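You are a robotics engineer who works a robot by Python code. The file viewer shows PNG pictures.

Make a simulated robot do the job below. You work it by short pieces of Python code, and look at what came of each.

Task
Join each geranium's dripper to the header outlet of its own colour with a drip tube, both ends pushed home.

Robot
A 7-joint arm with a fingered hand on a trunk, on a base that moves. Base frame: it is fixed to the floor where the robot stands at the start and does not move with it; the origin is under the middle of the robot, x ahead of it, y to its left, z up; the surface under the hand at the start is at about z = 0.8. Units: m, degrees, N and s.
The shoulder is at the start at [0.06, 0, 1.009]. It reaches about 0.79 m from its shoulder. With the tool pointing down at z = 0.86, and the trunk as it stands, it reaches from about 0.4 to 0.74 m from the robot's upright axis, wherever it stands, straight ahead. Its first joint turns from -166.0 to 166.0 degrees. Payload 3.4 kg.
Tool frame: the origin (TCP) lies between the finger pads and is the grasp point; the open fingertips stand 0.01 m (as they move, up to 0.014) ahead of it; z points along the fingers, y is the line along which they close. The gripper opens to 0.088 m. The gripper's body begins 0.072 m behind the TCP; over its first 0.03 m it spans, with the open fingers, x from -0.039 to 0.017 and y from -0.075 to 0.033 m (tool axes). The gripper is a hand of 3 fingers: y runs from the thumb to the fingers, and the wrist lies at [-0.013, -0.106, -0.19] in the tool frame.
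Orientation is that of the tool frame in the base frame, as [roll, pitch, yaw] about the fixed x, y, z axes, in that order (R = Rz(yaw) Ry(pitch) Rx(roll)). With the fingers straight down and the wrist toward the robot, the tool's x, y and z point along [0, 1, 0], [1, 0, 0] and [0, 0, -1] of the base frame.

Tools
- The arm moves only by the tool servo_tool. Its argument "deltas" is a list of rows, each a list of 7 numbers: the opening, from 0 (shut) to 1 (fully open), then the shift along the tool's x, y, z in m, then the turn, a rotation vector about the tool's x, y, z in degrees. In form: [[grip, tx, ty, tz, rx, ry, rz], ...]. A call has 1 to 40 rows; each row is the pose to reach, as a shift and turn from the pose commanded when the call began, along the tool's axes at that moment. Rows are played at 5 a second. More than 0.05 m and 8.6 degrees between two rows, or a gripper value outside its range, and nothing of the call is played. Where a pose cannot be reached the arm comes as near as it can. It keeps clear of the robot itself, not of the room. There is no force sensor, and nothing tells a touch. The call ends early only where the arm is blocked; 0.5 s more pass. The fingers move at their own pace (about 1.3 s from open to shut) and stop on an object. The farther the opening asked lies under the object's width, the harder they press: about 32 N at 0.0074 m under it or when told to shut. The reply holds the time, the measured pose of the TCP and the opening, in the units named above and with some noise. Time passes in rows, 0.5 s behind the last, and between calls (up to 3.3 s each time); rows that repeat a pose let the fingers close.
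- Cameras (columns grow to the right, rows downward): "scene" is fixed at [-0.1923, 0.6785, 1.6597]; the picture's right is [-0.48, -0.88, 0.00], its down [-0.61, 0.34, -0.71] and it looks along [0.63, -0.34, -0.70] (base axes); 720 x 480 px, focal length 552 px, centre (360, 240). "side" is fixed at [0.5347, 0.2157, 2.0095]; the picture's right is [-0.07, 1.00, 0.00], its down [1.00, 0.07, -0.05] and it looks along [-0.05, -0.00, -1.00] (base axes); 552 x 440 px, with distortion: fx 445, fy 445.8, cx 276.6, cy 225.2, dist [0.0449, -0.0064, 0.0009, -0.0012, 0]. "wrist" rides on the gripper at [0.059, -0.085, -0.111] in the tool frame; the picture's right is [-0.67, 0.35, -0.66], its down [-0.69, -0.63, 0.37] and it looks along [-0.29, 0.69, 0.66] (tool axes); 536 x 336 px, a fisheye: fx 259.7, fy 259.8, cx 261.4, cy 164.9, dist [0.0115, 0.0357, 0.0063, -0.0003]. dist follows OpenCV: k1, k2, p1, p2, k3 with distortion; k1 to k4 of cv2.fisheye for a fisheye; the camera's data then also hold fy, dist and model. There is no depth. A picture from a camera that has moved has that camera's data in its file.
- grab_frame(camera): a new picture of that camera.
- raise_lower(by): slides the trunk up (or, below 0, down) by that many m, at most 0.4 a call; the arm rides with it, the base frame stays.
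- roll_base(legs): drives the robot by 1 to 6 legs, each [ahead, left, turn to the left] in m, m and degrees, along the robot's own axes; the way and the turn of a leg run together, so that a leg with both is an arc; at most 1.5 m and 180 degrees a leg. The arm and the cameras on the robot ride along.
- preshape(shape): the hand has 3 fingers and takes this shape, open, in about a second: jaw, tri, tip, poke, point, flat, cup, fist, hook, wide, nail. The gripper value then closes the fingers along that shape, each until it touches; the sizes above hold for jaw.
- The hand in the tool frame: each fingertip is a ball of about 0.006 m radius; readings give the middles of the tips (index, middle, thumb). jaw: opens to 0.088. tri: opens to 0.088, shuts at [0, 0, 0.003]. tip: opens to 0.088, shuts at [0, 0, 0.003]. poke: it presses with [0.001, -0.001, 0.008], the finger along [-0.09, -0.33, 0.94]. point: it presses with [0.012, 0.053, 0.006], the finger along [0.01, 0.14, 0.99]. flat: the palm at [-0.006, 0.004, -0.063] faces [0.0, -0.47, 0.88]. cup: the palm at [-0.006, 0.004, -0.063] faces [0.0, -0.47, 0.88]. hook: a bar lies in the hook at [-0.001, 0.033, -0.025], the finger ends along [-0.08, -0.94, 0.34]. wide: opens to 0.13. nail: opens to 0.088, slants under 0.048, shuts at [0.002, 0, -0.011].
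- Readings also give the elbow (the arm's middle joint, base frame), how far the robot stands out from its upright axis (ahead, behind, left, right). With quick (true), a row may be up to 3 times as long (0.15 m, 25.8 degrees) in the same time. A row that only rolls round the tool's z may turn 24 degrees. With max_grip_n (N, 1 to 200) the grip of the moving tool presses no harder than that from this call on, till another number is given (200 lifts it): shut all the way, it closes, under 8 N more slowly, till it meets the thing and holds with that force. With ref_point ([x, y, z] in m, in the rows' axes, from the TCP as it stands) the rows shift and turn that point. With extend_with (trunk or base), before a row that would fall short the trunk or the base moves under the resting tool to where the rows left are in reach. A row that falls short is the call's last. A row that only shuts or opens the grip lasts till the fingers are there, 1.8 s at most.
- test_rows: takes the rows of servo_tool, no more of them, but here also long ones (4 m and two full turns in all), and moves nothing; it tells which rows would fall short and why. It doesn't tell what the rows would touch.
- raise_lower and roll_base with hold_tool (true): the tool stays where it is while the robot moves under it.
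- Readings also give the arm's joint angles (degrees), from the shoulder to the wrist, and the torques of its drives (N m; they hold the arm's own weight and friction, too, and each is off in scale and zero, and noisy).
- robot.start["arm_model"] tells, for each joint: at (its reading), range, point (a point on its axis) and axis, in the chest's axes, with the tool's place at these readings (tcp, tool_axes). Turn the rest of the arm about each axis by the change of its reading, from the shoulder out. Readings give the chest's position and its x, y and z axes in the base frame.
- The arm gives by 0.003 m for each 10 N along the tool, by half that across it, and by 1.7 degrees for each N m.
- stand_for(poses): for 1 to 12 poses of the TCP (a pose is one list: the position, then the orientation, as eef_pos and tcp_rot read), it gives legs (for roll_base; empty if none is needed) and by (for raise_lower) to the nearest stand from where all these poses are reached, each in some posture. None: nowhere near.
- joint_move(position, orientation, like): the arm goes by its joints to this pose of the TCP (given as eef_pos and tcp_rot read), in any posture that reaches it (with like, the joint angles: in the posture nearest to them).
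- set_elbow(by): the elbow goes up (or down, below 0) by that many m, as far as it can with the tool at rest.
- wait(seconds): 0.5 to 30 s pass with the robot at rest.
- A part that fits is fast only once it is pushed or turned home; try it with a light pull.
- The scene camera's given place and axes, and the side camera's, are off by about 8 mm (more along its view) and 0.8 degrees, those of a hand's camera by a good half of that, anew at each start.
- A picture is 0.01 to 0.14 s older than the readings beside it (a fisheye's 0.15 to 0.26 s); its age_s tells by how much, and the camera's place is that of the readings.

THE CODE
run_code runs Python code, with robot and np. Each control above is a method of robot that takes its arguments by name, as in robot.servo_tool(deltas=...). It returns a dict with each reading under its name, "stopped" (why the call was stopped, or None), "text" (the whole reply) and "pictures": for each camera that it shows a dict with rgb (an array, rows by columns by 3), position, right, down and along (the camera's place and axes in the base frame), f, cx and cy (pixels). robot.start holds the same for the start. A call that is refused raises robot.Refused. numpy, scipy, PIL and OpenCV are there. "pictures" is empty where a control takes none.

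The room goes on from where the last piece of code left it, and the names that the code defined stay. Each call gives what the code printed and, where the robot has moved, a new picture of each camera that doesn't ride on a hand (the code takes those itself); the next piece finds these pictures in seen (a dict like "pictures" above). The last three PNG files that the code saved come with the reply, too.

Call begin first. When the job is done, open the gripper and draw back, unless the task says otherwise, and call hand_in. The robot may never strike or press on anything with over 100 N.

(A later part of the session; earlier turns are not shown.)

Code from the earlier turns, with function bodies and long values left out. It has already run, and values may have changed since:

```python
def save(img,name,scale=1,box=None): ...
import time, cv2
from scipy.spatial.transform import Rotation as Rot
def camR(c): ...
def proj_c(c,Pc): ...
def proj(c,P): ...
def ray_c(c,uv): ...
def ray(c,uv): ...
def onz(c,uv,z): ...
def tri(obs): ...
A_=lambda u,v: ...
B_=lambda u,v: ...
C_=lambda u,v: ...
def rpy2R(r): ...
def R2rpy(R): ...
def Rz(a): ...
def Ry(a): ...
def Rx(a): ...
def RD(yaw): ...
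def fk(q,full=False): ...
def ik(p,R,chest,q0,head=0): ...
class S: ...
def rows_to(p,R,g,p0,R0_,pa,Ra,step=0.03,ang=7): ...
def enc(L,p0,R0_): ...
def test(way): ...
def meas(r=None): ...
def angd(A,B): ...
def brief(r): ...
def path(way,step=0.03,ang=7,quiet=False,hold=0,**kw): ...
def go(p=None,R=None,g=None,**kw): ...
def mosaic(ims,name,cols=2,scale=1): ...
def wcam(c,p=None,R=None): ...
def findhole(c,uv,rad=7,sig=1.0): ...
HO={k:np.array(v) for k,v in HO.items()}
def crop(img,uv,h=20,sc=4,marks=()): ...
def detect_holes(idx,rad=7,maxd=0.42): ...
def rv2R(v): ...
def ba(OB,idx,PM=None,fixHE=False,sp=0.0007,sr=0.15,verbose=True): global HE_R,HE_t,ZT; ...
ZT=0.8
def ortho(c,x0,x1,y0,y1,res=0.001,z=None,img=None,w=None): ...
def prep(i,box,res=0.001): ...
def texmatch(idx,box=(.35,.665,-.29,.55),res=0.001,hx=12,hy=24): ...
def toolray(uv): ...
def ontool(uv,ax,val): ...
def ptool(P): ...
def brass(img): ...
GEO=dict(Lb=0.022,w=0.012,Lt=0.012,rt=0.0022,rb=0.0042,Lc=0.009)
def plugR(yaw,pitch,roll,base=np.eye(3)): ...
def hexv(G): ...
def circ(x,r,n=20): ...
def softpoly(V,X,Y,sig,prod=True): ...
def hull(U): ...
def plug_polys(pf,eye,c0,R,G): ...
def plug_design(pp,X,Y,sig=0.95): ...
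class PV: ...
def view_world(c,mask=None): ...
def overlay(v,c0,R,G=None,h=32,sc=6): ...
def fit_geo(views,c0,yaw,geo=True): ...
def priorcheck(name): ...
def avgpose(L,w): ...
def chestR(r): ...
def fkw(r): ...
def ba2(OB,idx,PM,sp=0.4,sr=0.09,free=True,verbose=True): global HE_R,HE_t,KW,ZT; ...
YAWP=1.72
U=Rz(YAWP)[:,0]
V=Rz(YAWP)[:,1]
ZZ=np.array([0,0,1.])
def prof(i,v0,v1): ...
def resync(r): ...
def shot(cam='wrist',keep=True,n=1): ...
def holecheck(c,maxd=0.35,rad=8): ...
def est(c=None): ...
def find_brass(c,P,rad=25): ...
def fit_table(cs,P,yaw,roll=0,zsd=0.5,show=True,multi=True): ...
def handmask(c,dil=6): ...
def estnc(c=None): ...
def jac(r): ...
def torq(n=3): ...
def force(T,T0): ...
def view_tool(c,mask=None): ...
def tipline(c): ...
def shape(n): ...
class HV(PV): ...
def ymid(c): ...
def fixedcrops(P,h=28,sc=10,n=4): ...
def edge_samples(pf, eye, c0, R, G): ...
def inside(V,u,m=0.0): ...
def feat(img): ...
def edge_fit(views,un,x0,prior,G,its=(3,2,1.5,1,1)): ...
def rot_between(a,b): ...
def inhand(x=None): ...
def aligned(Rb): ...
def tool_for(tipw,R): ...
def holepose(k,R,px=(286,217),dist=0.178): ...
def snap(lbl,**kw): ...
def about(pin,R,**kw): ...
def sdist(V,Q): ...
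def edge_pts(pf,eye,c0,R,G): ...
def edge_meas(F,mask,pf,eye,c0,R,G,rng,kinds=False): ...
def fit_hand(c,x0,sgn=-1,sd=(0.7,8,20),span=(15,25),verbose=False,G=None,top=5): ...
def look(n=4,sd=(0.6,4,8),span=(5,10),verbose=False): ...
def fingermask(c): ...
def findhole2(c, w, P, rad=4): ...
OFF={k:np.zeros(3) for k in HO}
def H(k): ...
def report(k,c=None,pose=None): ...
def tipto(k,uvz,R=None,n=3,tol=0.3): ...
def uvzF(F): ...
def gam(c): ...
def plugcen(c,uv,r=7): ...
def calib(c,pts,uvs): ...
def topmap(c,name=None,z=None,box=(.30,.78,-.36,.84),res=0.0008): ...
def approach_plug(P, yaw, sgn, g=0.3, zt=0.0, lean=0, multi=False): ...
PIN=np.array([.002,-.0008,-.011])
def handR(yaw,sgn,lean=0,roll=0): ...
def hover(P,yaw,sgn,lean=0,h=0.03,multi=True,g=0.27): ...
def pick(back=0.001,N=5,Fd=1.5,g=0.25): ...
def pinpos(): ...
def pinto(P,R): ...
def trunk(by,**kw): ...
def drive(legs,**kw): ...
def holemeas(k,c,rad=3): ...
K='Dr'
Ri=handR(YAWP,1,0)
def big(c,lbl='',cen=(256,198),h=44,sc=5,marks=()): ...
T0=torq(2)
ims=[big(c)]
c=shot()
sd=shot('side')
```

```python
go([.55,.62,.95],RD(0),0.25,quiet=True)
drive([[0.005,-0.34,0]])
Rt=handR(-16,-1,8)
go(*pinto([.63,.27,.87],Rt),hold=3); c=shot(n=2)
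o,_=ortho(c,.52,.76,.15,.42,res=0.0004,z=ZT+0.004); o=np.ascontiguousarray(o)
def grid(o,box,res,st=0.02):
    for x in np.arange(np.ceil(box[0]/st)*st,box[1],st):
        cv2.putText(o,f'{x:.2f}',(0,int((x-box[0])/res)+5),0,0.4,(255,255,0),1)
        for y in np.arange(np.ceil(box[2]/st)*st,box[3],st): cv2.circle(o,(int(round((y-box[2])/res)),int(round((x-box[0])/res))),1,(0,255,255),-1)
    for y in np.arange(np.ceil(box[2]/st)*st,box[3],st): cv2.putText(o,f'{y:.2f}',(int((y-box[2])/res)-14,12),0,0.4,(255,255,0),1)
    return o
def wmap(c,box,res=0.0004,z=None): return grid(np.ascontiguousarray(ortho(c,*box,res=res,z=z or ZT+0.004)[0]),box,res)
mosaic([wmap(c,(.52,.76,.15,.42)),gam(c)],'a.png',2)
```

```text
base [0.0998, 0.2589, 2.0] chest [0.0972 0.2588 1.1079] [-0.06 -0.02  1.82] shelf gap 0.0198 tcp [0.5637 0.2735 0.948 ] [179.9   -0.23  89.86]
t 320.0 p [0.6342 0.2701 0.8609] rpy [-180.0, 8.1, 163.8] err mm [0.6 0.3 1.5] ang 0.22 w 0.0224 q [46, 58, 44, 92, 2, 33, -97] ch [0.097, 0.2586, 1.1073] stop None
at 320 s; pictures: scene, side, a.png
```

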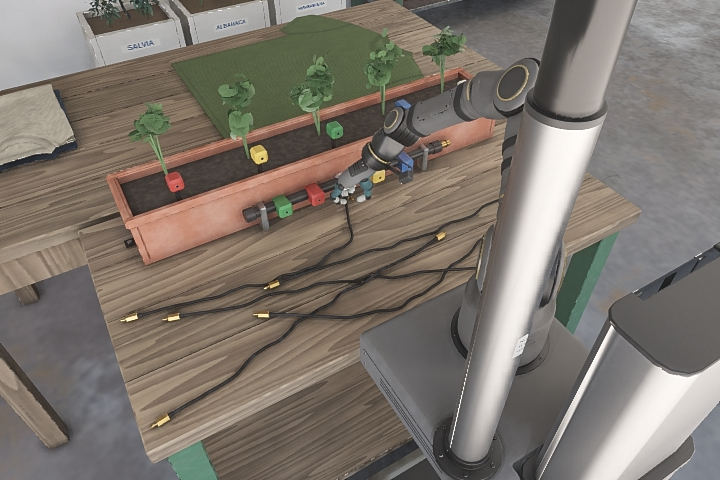

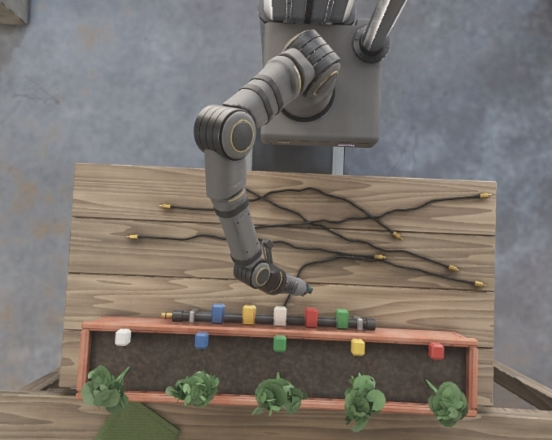

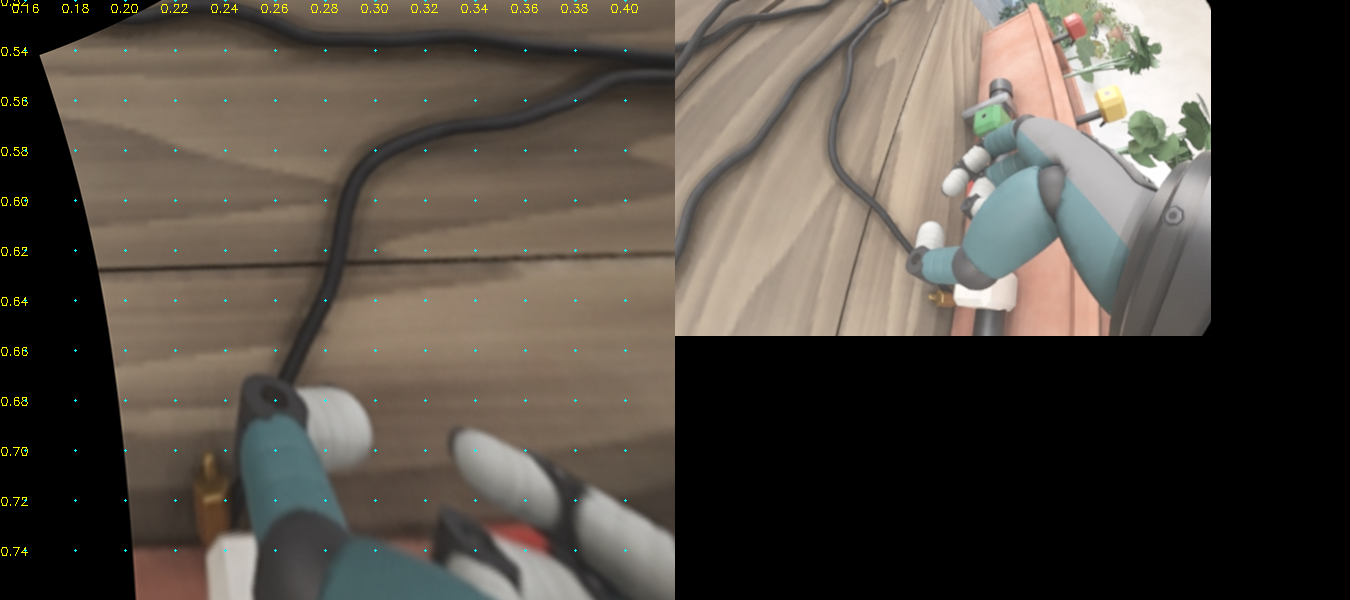

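```python
go(*pinto([.63,.30,.85],handR(-25,-1,20)),hold=3); c=shot(n=3); ims=[crop(gam(c),proj(wcam(c),np.array([.72,.24,.806])),50,6)]
go(*pinto([.62,.17,.85],handR(-65,-1,20)),hold=3); c=shot(n=3); ims.append(crop(gam(c),proj(wcam(c),np.array([.72,.24,.806])),50,6))
mosaic(ims,'a.png',2); save(gam(c),'b.png',2)
```

```text
t 321.2 p [0.6358 0.2963 0.8408] rpy [-179.7, 20.2, 155.2] err mm [ 0.3 -2.   0.5] ang 0.36 w 0.0224 q [45, 55, 45, 107, 3, 5, -96] ch [0.097, 0.2586, 1.1073] stop None
t 323.1 p [0.6218 0.1655 0.8399] rpy [-179.6, 20.0, 114.9] err mm [-1.3  0.3 -0.4] ang 0.44 w 0.0224 q [46, 46, 33, 114, 19, -14, -80] ch [0.0969, 0.2585, 1.1073] stop None
at 323 s; pictures: scene, side, a.png, b.png
```

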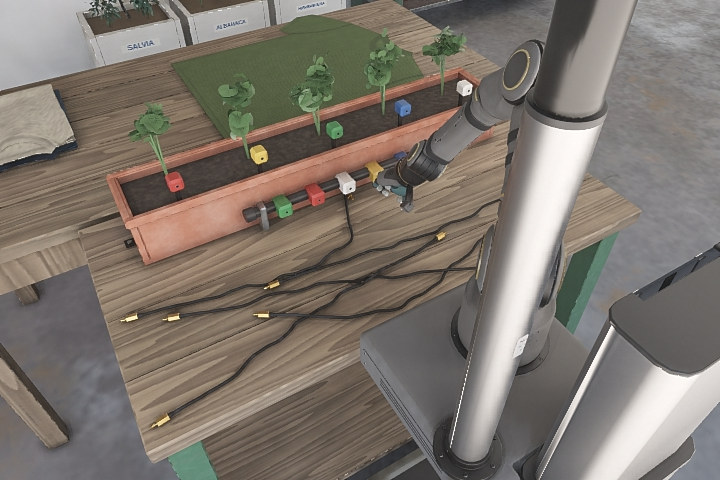

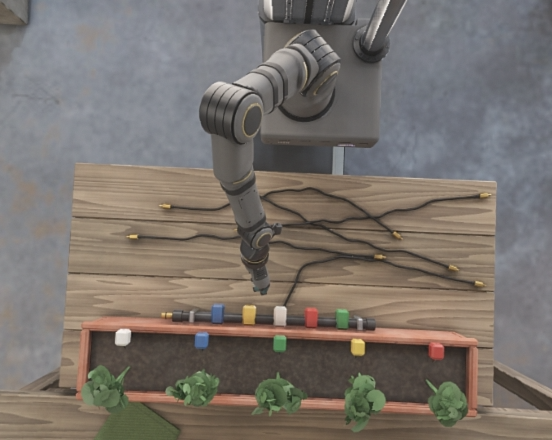

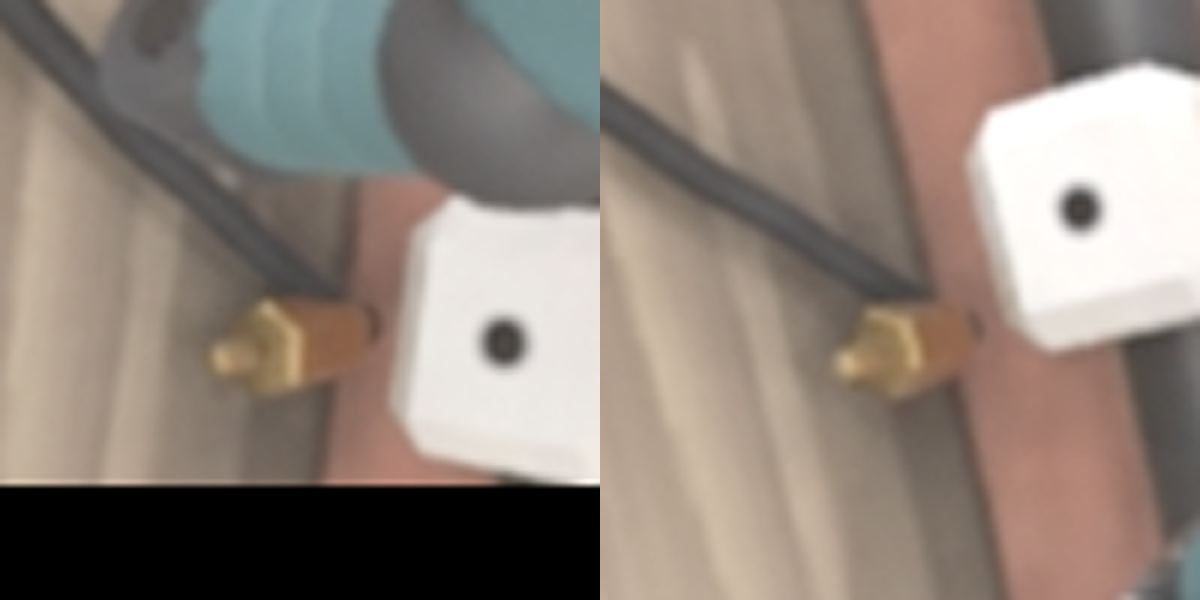

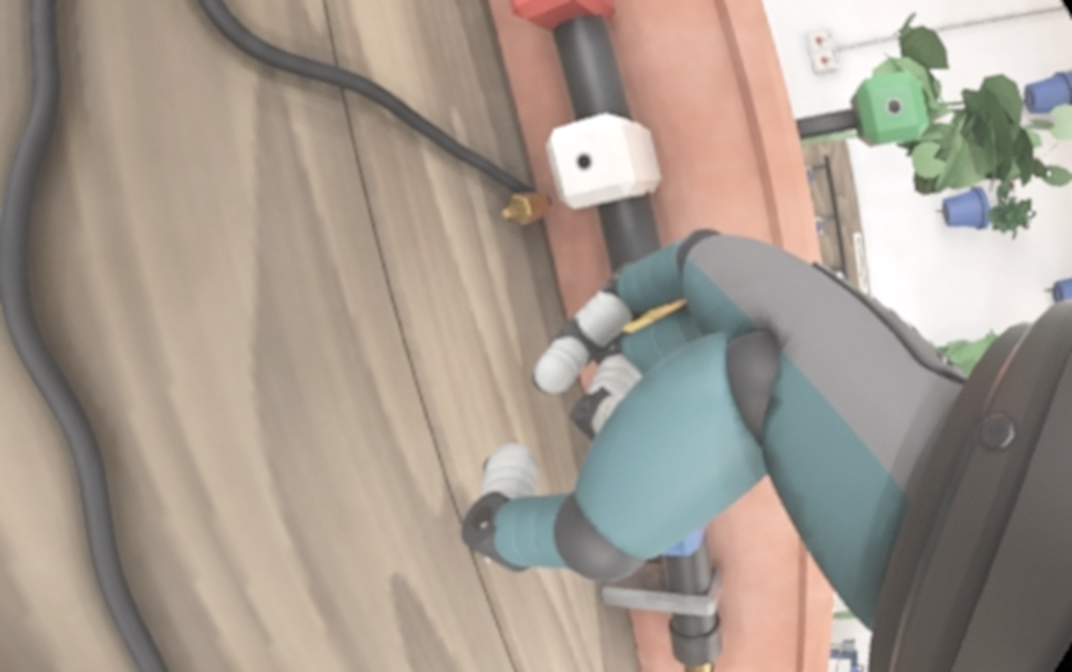

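```python
def down(P,R,g,Fd=1.5,h0=0.003):
    tgt=np.array([P[0],P[1],ZT+.0065]); go(tgt+[0,0,.02]-R@PIN,R,g,quiet=True); go(tgt+[0,0,h0]-R@PIN,R,step=0.005,hold=1,quiet=True)
    p,Rm=estnc(); e=tgt+[0,0,h0]-(p+Rm@PIN); go(S.p+e*0.7,quiet=True); T0=torq(2)
    for i in range(9):
        go(S.p-[0,0,.001],quiet=True); F=force(torq(1),T0); p,Rm=estnc()
        if F[2]>Fd: break
    print('down: pinch height mm',round(((p+Rm@PIN)[2]-ZT)*1e3,1),'F',np.round(F,1))
Rt=handR(-24,-1,8); go(*pinto([.645,.275,.85],Rt),quiet=True)
down([.657,.272],Rt,0.2,1.0); c=shot(); ims=[big(c,cen=(270,215))]
go(g=0.0,max_grip_n=4,hold=3); c=shot(); ims.append(big(c,cen=(270,215)))
go(S.p+[-.02,.012,.0012],step=0.005); c=shot(); ims.append(big(c,cen=(270,215)))
go(S.p+[-.06,.045,0],step=0.007); c=shot(); ims.append(big(c,cen=(270,215)))
mosaic(ims,'a.png',4); save(gam(c),'b.png',1.5)
```

```text
down: pinch height mm 6.3 F [0.7 0.9 1.8]
t 334.1 p [0.66   0.274  0.7962] rpy [179.9, 7.9, 156.1] err mm [-0.1  1.1  0.5] ang 0.18 w 0.0011 q [39, 67, 38, 84, 5, 25, -97] ch [0.0983, 0.2575, 1.1089] stop None
t 335.6 p [0.6409 0.2839 0.7967] rpy [179.9, 7.9, 156.1] err mm [ 0.8 -1.  -0.2] ang 0.18 w 0.001 q [41, 65, 39, 91, 6, 21, -97] ch [0.0984, 0.2574, 1.1089] stop None
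t 338.2 p [0.5783 0.3287 0.7972] rpy [179.9, 7.9, 156.1] err mm [-1.8 -1.2  0.3] ang 0.18 w 0.0014 q [44, 60, 42, 110, 6, 8, -96] ch [0.0983, 0.2575, 1.1089] stop None
at 338 s; pictures: scene, side, a.png, b.png
```

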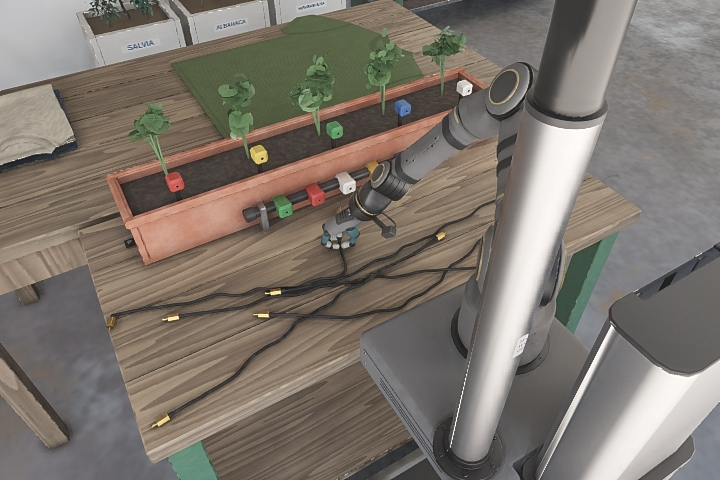

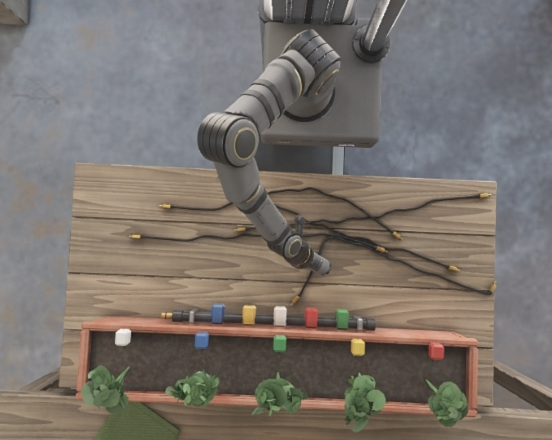

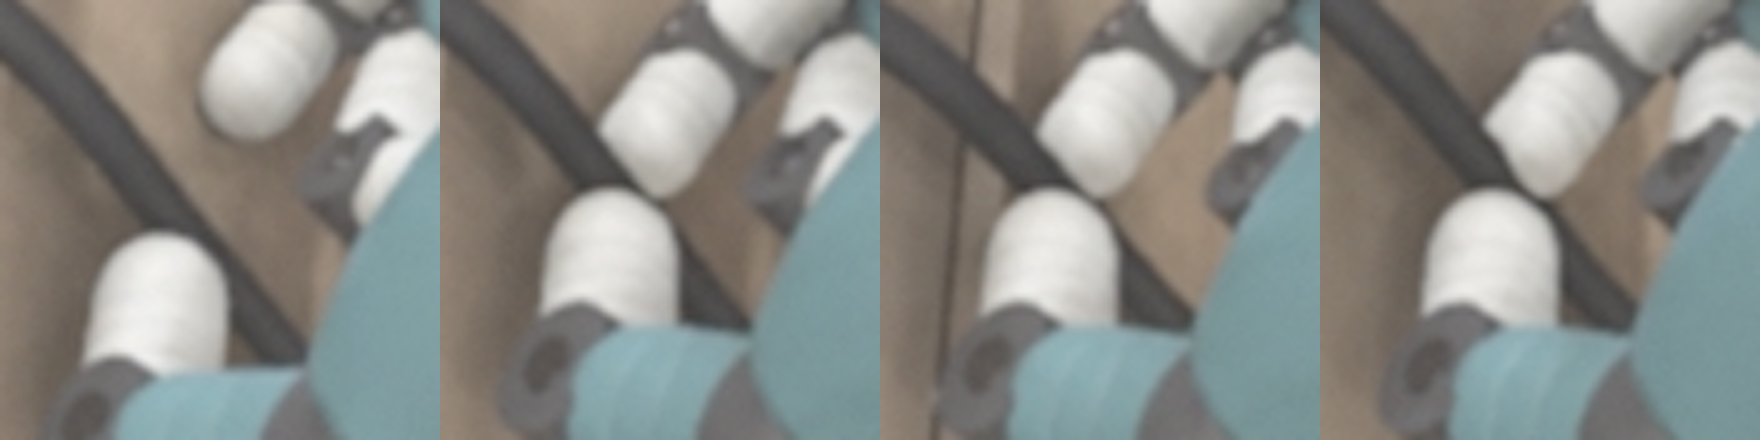

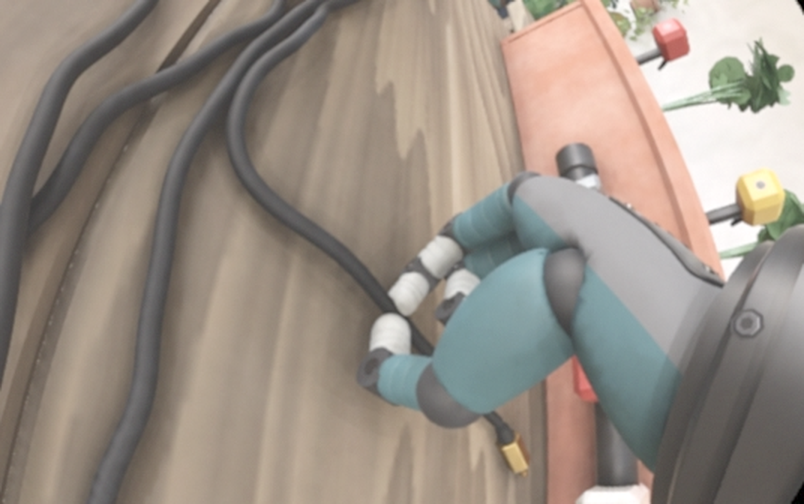

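```python
go(S.p+[-.012,-.03,0],step=0.006,quiet=True); go(g=0.3,hold=3,quiet=True); go(S.p+[0,0,.05],step=0.012,quiet=True)
go(*pinto([.63,.22,.87],handR(-40,-1,8)),hold=3); c=shot(n=2); sd=shot('side')
mosaic([wmap(c,(.50,.74,.15,.42)),gam(c)],'a.png',2); topmap(sd,'b.png')
```

```text
t 344.9 p [0.6345 0.2187 0.8599] rpy [180.0, 8.2, 140.1] err mm [1.3 0.3 0.5] ang 0.22 w 0.0259 q [51, 52, 41, 101, 9, 18, -87] ch [0.0983, 0.2574, 1.1089] stop None
at 345 s; pictures: scene, side, a.png, b.png
```

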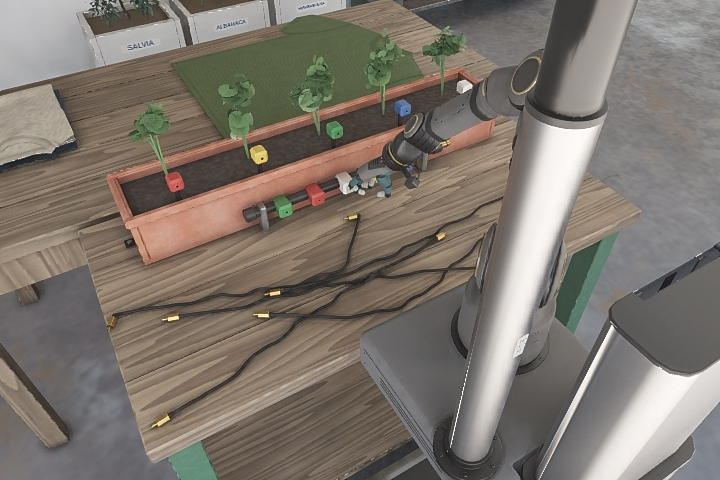

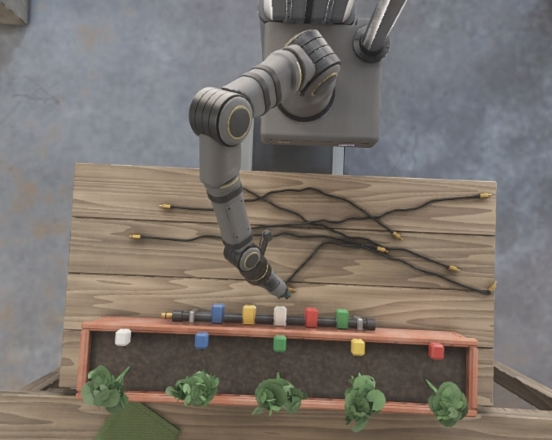

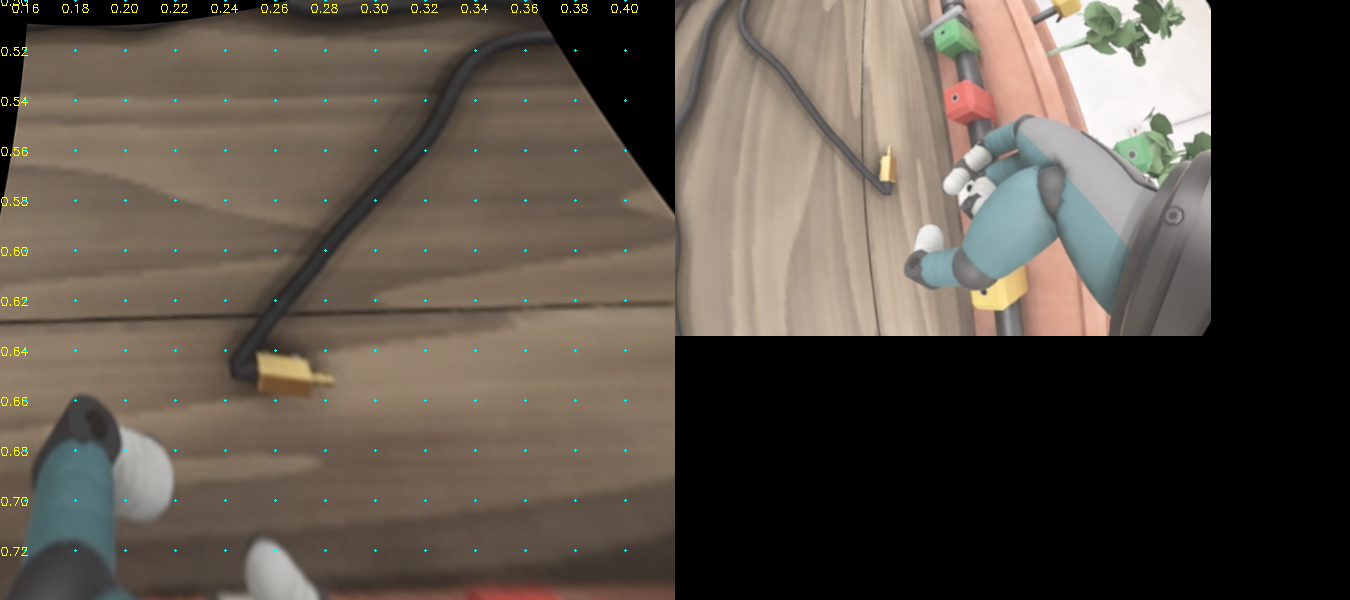

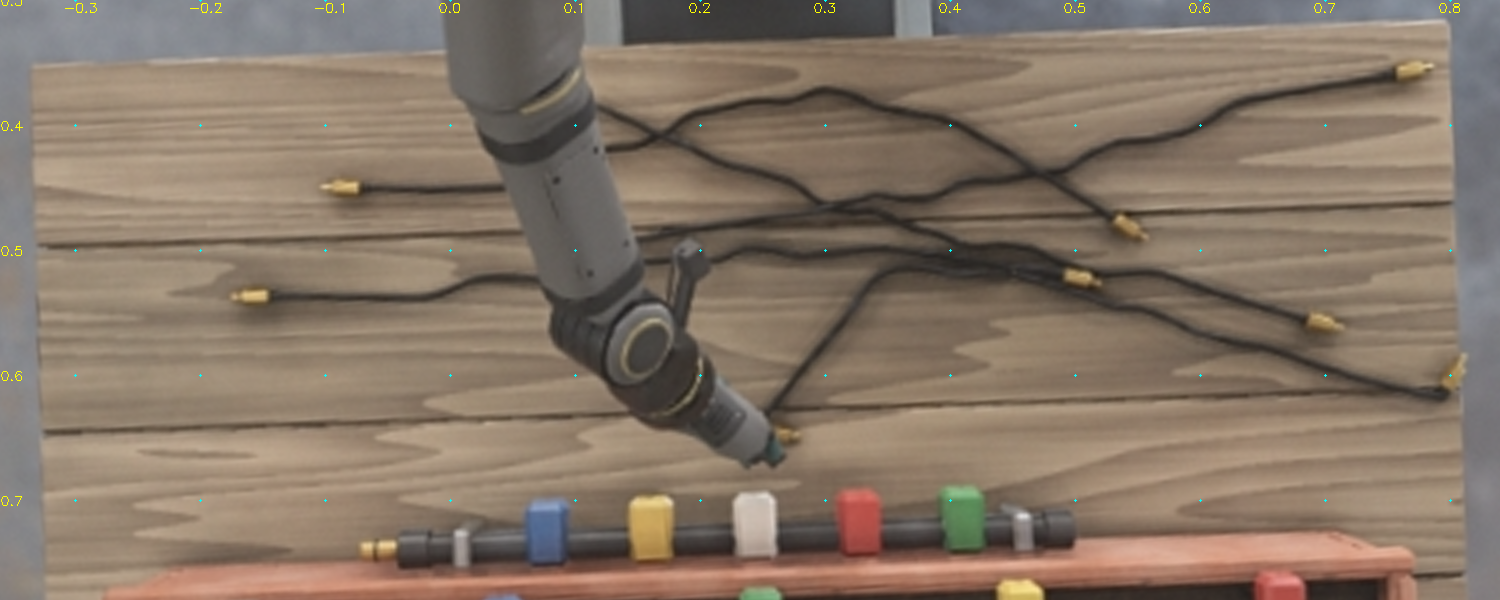

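```python
Rt=handR(-38,-1,5); down([.612,.2705],Rt,0.2,1.0); go(g=0.0,max_grip_n=4,hold=2,quiet=True); go(S.p+[0,0,.003],quiet=True); z=pinpos()[2]
path([pinto([.60,.21,z],handR(-55,-1,5)),pinto([.595,.14,z],handR(-68,-1,5))],step=0.01,ang=4)
path([pinto([.575,.195,z],handR(-68,-1,5))],step=0.008,ang=4); c=shot()
go(S.p-[0,0,.002],quiet=True); go(g=0.3,hold=3,quiet=True); go(S.p+[0,0,.05],step=0.012,quiet=True)
go(*pinto([.60,.10,.87],handR(-70,-1,8)),hold=3); c2=shot(n=2); sd=shot('side')
mosaic([wmap(c2,(.50,.74,.05,.32)),gam(c)],'a.png',2); topmap(sd,'b.png')
```

```text
down: pinch height mm 5.5 F [-0.8 -0.5  2.6]
t 358.9 p [0.5959 0.1388 0.8001] rpy [-179.9, 4.8, 112.3] err mm [-0.9  1.2  0.9] ang 0.37 w 0.0014 q [61, 57, 38, 108, 13, -1, -79] ch [0.0982, 0.2572, 1.1089] stop None
t 360.9 p [0.5759 0.1922 0.7984] rpy [-179.9, 4.9, 112.3] err mm [-0.9 -0.4 -0.8] ang 0.32 w 0.0014 q [59, 56, 41, 118, 20, -10, -83] ch [0.0982, 0.2573, 1.1087] stop None
t 365.8 p [0.6008 0.096  0.859 ] rpy [-179.9, 8.0, 110.0] err mm [-1.2 -1.  -0.4] ang 0.1 w 0.0266 q [62, 46, 37, 108, 20, 6, -81] ch [0.0982, 0.2572, 1.1087] stop None
at 366 s; pictures: scene, side, a.png, b.png
```

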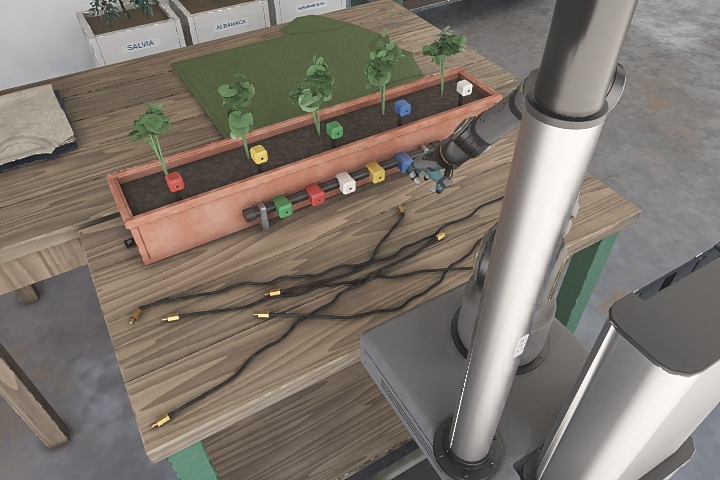

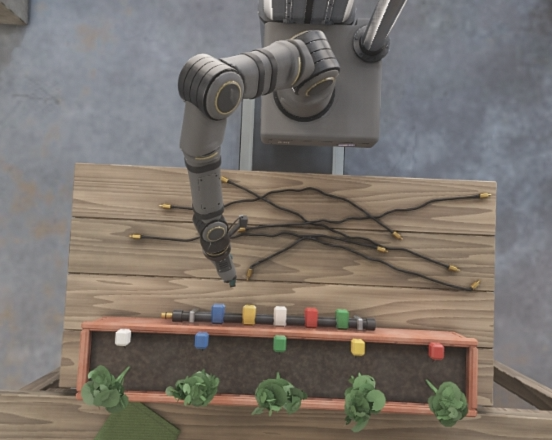

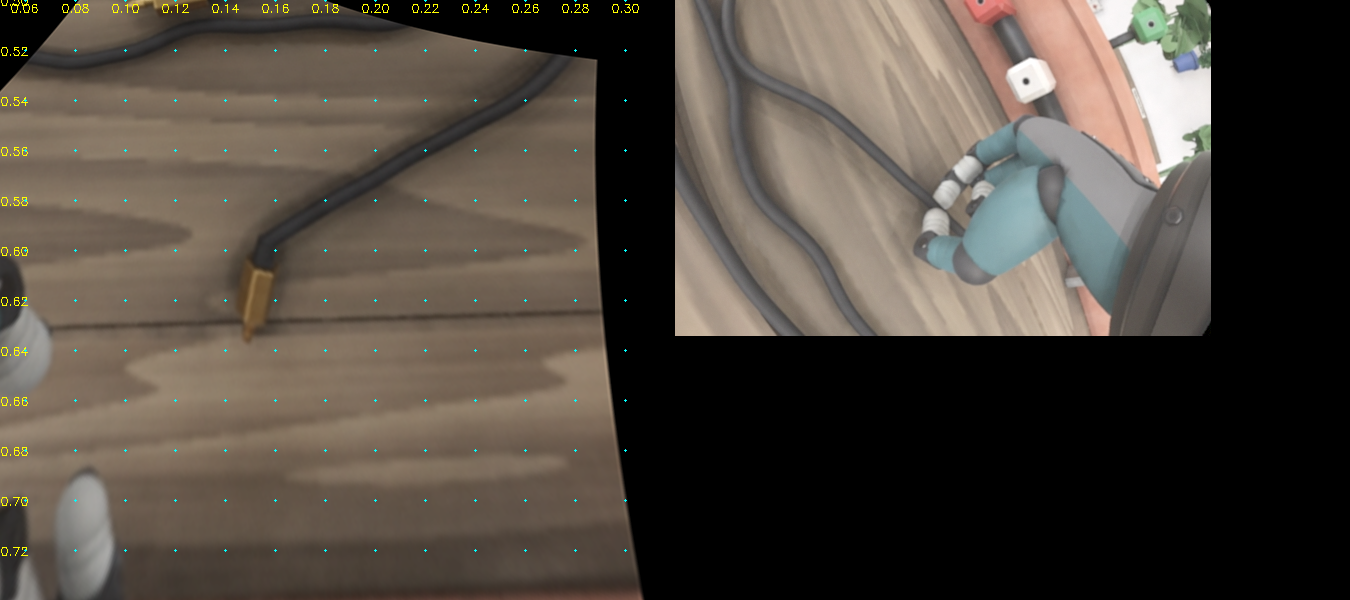

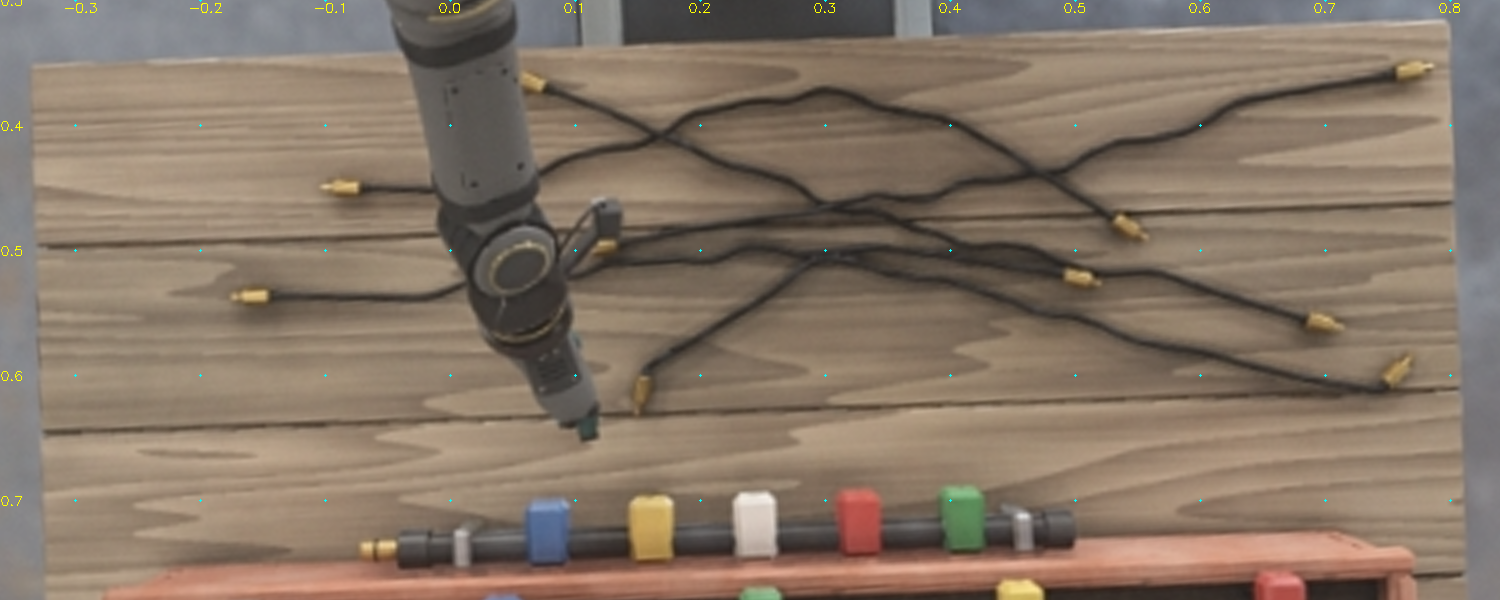

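```python
drive([[0.0,-0.13,0]])
def survey(k,R,pxs,apply=True):
    obs=[]; fr=[]
    for px,dist in pxs:
        go(holepose(k,R,px,dist),R,step=0.015,ang=5,hold=4,quiet=True); c=shot(n=2); w=wcam(c); X,con,r=findhole2(c,w,HO[k],4); uv=proj(w,X); d=ray(w,uv)
        e=w['position']+d*((HO[k]-w['position'])@d)-HO[k]; print(k,'off u,v,z',np.round([e@U*1e3,e@V*1e3,e[2]*1e3],1),'in plane',np.round([(X-HO[k])@V*1e3,(X-HO[k])[2]*1e3],1),'con',round(con,2),'tcp',S.p,np.round(S.last['joint angles']))
        obs.append((d,e)); fr.append(crop(gam(c),uv,24,6,[(uv,(255,0,255))]))
    A=np.eye(3)*0.15; b=np.zeros(3)
    for d,e in obs: M=np.eye(3)-np.outer(d,d); A+=M; b+=M@e
    o=np.linalg.solve(A,b); print('OFF',np.round([o@U*1e3,o@V*1e3,o[2]*1e3],1))
    if apply: OFF[k]=o
    return fr
Rn=handR(YAWP,-1,10); K='Hy'
for px,dist in [((278,222),0.175),((280,215),0.19),((290,298),0.155)]: print(holepose(K,Rn,px,dist)+Rn@PIN-HO[K])
go(g=0.4,quiet=True)
fr=survey(K,Rn,[((278,222),0.175),((280,215),0.19),((290,305),0.165)])
im0,c=hover([.613,.153],-8,-1,lean=10); mosaic(fr+[im0],'a.png',4)
```

```text
base [0.1018, 0.132, 1.8] chest [0.1005 0.131  1.1098] [ 0.02 -0.01  1.69] shelf gap 0.0203 tcp [ 0.6039 -0.0323  0.8596] [-179.92    8.    109.82]
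[-0.028  -0.0173  0.0156]
[-0.0338 -0.0302  0.0227]
[-0.0455  0.0289 -0.0011]
Hy off u,v,z [ 0.1 -0.3 -0.2] in plane [-0.4 -0. ] con 0.76 tcp [0.6684 0.1457 0.8563] [  39.   68.   45.   72.   -3.   51. -109.]
Hy off u,v,z [-0.7  0.1 -0.5] in plane [ 0.8 -1.2] con 0.76 tcp [0.6626 0.1328 0.8634] [  42.   66.   45.   74.   -3.   52. -110.]
Hy off u,v,z [-0.1  0.2 -0. ] in plane [ 0.2 -0.1] con 0.74 tcp [0.6414 0.1922 0.8448] [  39.   65.   45.   84.   -3.   42. -106.]
OFF [-0.2  0.  -0.3]
plug [0.6116 0.1521 0.8065] yaw -10.8 pitch 0.8 roll -11.0 cost 0.0323
at 376 s; pictures: scene, side, a.png
```

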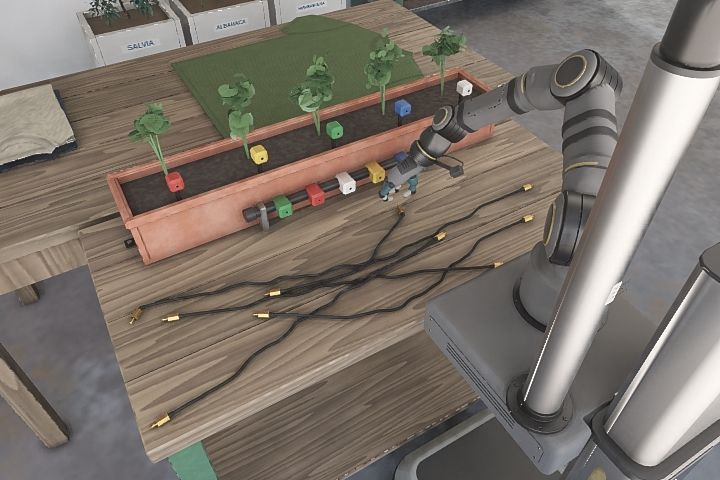

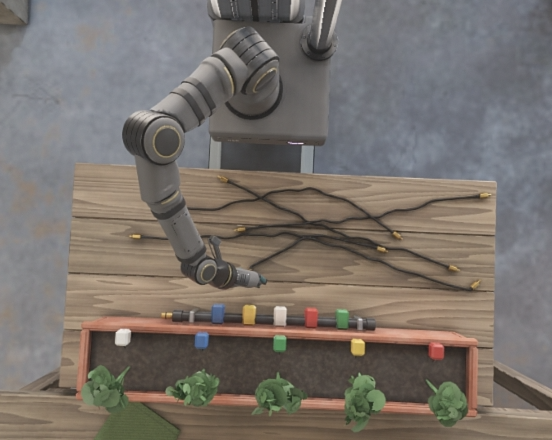

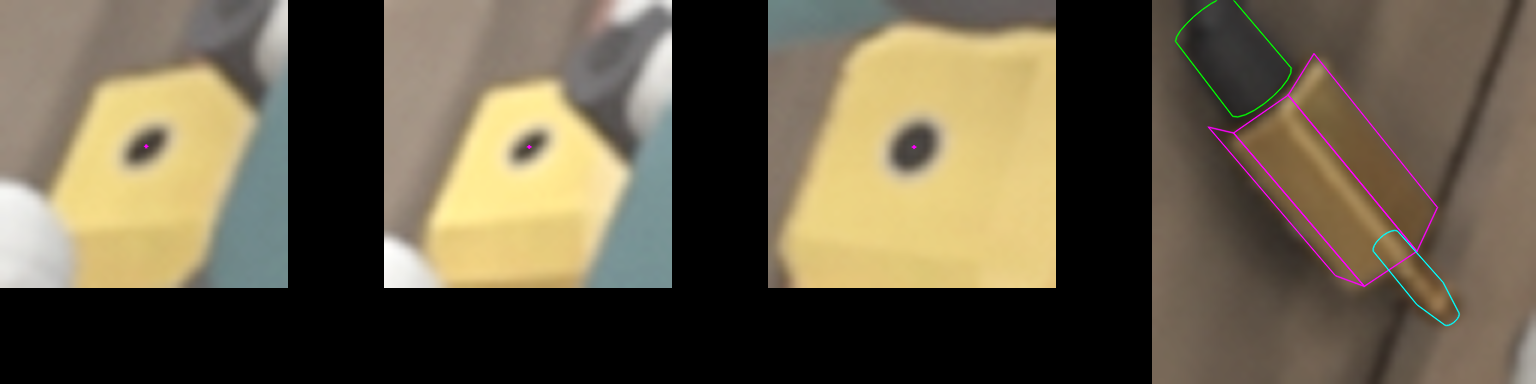

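```python
ims=[pick(back=0.0015)]
def alignedR(sgn,roll=0):
    Rb=Rot.from_rotvec(U*np.radians(roll)).as_matrix()@handR(YAWP,sgn,0); return aligned(Rb)
Ri=alignedR(-1); tipto(K,(-7,0,0),Ri,n=0); c,im=look(); ims.append(im); report(K)
Ri=alignedR(-1); tipto(K,(-4,0,0),Ri,n=1); c,im=look(); ims.append(im); report(K)
ims.append(big(c,cen=(280,228),h=27,sc=8,marks=[(proj(wcam(c),H(K)),(0,255,255))]))
print(S.last['t']-S.tpick); mosaic(ims,'a.png',4)
```

```text
down: pinch height mm 4.9 F [ 0.2 -0.2  3. ] xy err [-0.8  1.4]
in hand [  0.6  -1.6 -11.8  -2.4  -8.8   1. ] tip [-21.2  -0.7  -8.5] +- [0.2 0.2 0.5] px [288.1 234.7] score 18.7
width 0.0104
in hand [  0.6  -1.8 -10.2  -1.3  -6.7  14.8] tip [-21.3  -1.3  -7.6] +- [0.1 0.1 0.2] px [286.9 235.8] score 23.2
tip-hole u,v,z mm [-8.5  1.5 -2.5] axis yaw -1.2 up 2.3
in hand [ 0.1 -1.7 -9.5  1.1 -4.9 48.3] tip [-21.8  -2.1  -7.6] +- [0.1 0.4 0.3] px [287.1 237.5] score 22.8
tip-hole u,v,z mm [-3.5 -0.4 -0.6] axis yaw -2.4 up 1.9
4.699999999999989
at 390 s; pictures: scene, side, a.png
```

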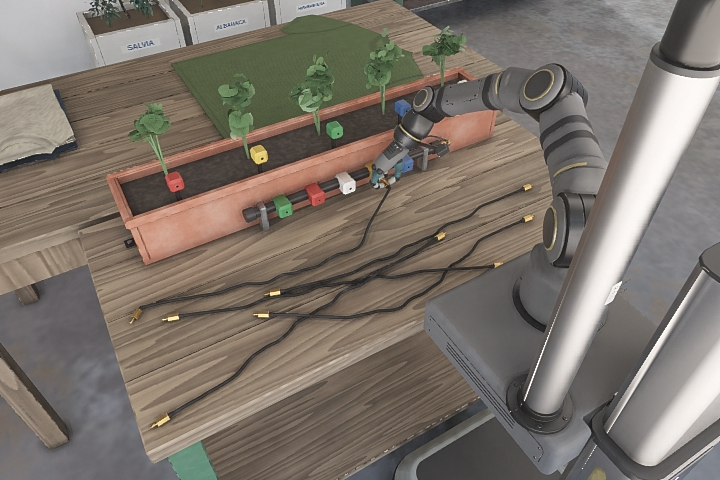

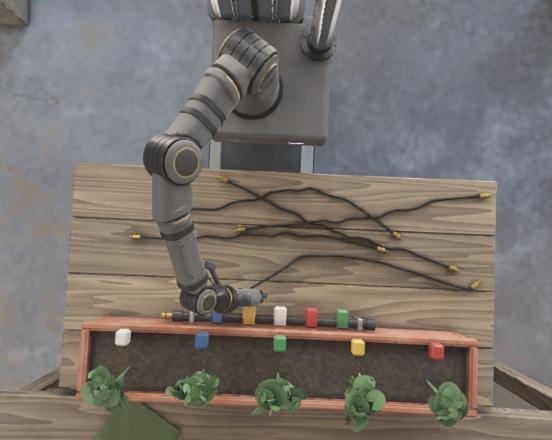

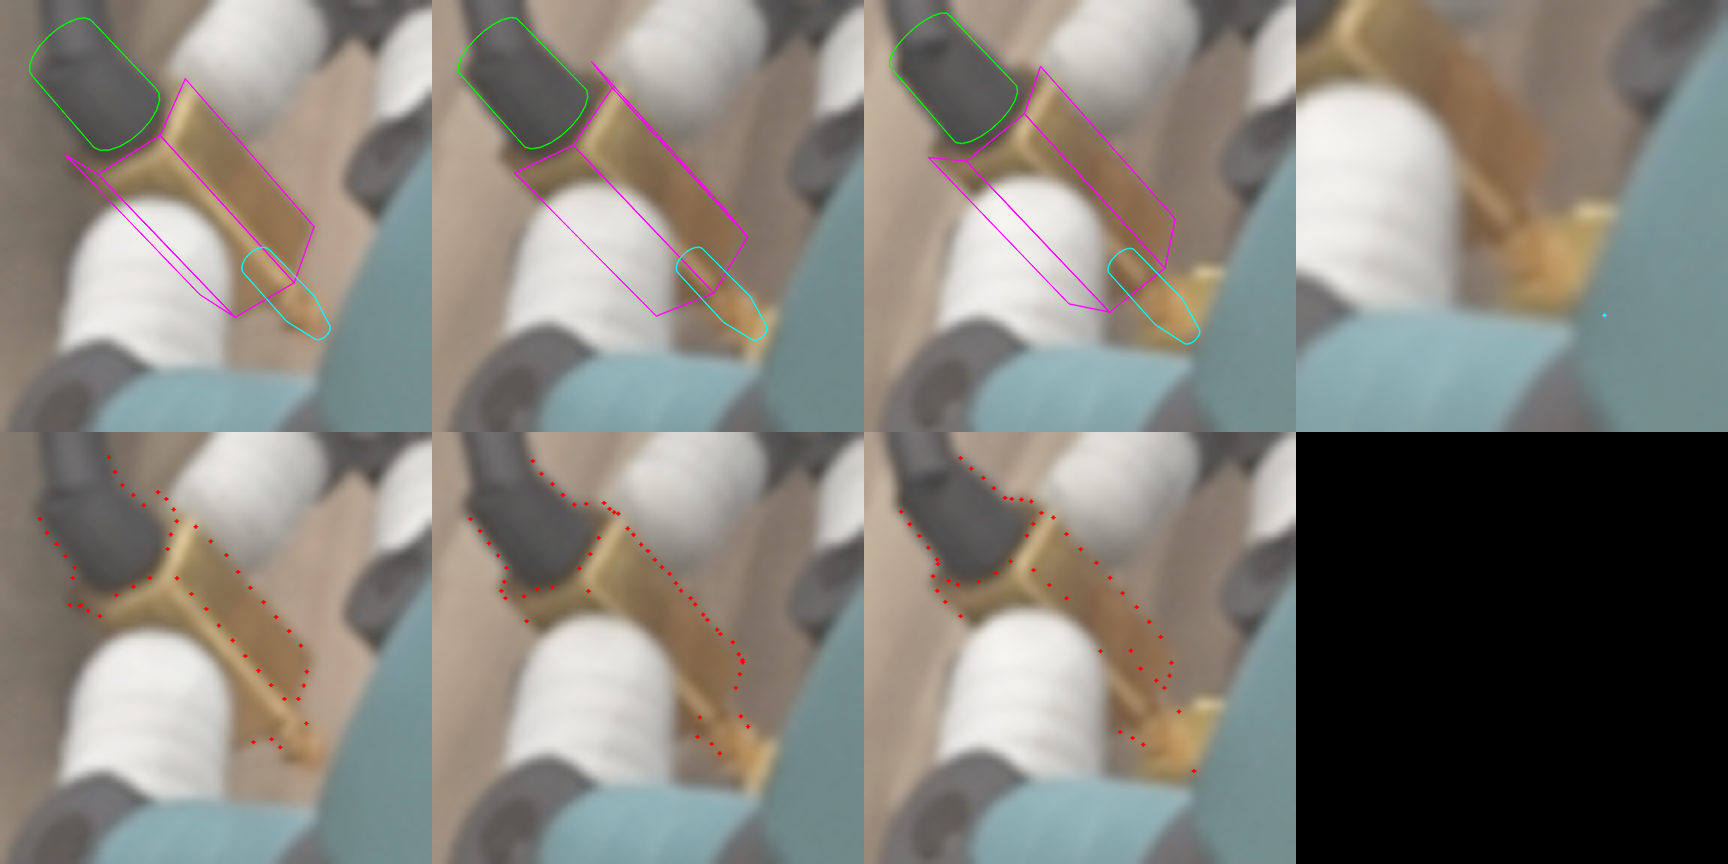

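```python
def feel(K,n,du=1.2,Fmax=3,fit=False,**kw):
    out=[]
    for i in range(n):
        r=go(S.p+du*1e-3*U,quiet=True,**kw); F=force(np.array(r['joint torques']),S.T0)
        if fit: c,im=look(n=2)
        else: c=shot(n=2)
        print('F',uvzF(F),end=' '); o=report(K,c); out.append(big(c,f'{o[0]:.1f} F{F@U:.1f}',cen=(274,220) if S.sgn<0 else (256,198),h=36,sc=6))
        if F@U<-Fmax: break
    return out
print(c['tips']); go(S.p+0.0003*V+0.0006*ZZ,quiet=True); S.T0=(np.array(S.last['joint torques'])+torq(1))/2
ims=feel(K,8); mosaic(ims,'a.png',4)
```

```text
[[ 0.0037  0.009  -0.0103]
 [-0.0066 -0.0012 -0.0472]
 [ 0.0016 -0.0114 -0.0121]]
F [ 0.2 -0.1  0.5] tip-hole u,v,z mm [-1.8  0.4 -0.4] axis yaw -2.4 up 1.9
F [ 0.3 -0.1  0.1] tip-hole u,v,z mm [-0.4  0.2  0.2] axis yaw -2.4 up 1.9
F [ 0.2  0.1 -0.1] tip-hole u,v,z mm [ 0.2 -0.2 -0.8] axis yaw -2.3 up 1.9
F [ 0.2  0.1 -0.1] tip-hole u,v,z mm [ 0.9 -0.4  0.1] axis yaw -2.3 up 1.9
F [ 0.1  0.1 -0.3] tip-hole u,v,z mm [1.6 0.2 0.7] axis yaw -2.3 up 1.9
F [-1.4  0.1 -0.1] tip-hole u,v,z mm [ 2.7 -0.3  1.2] axis yaw -2.4 up 1.9
F [-1.4  0.2 -0.1] tip-hole u,v,z mm [ 2.8 -0.3  1.2] axis yaw -2.4 up 1.9
F [-2.2 -0.3  0.1] tip-hole u,v,z mm [4.2 1.  1.3] axis yaw -2.3 up 1.9
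at 395 s; pictures: scene, side, a.png
```

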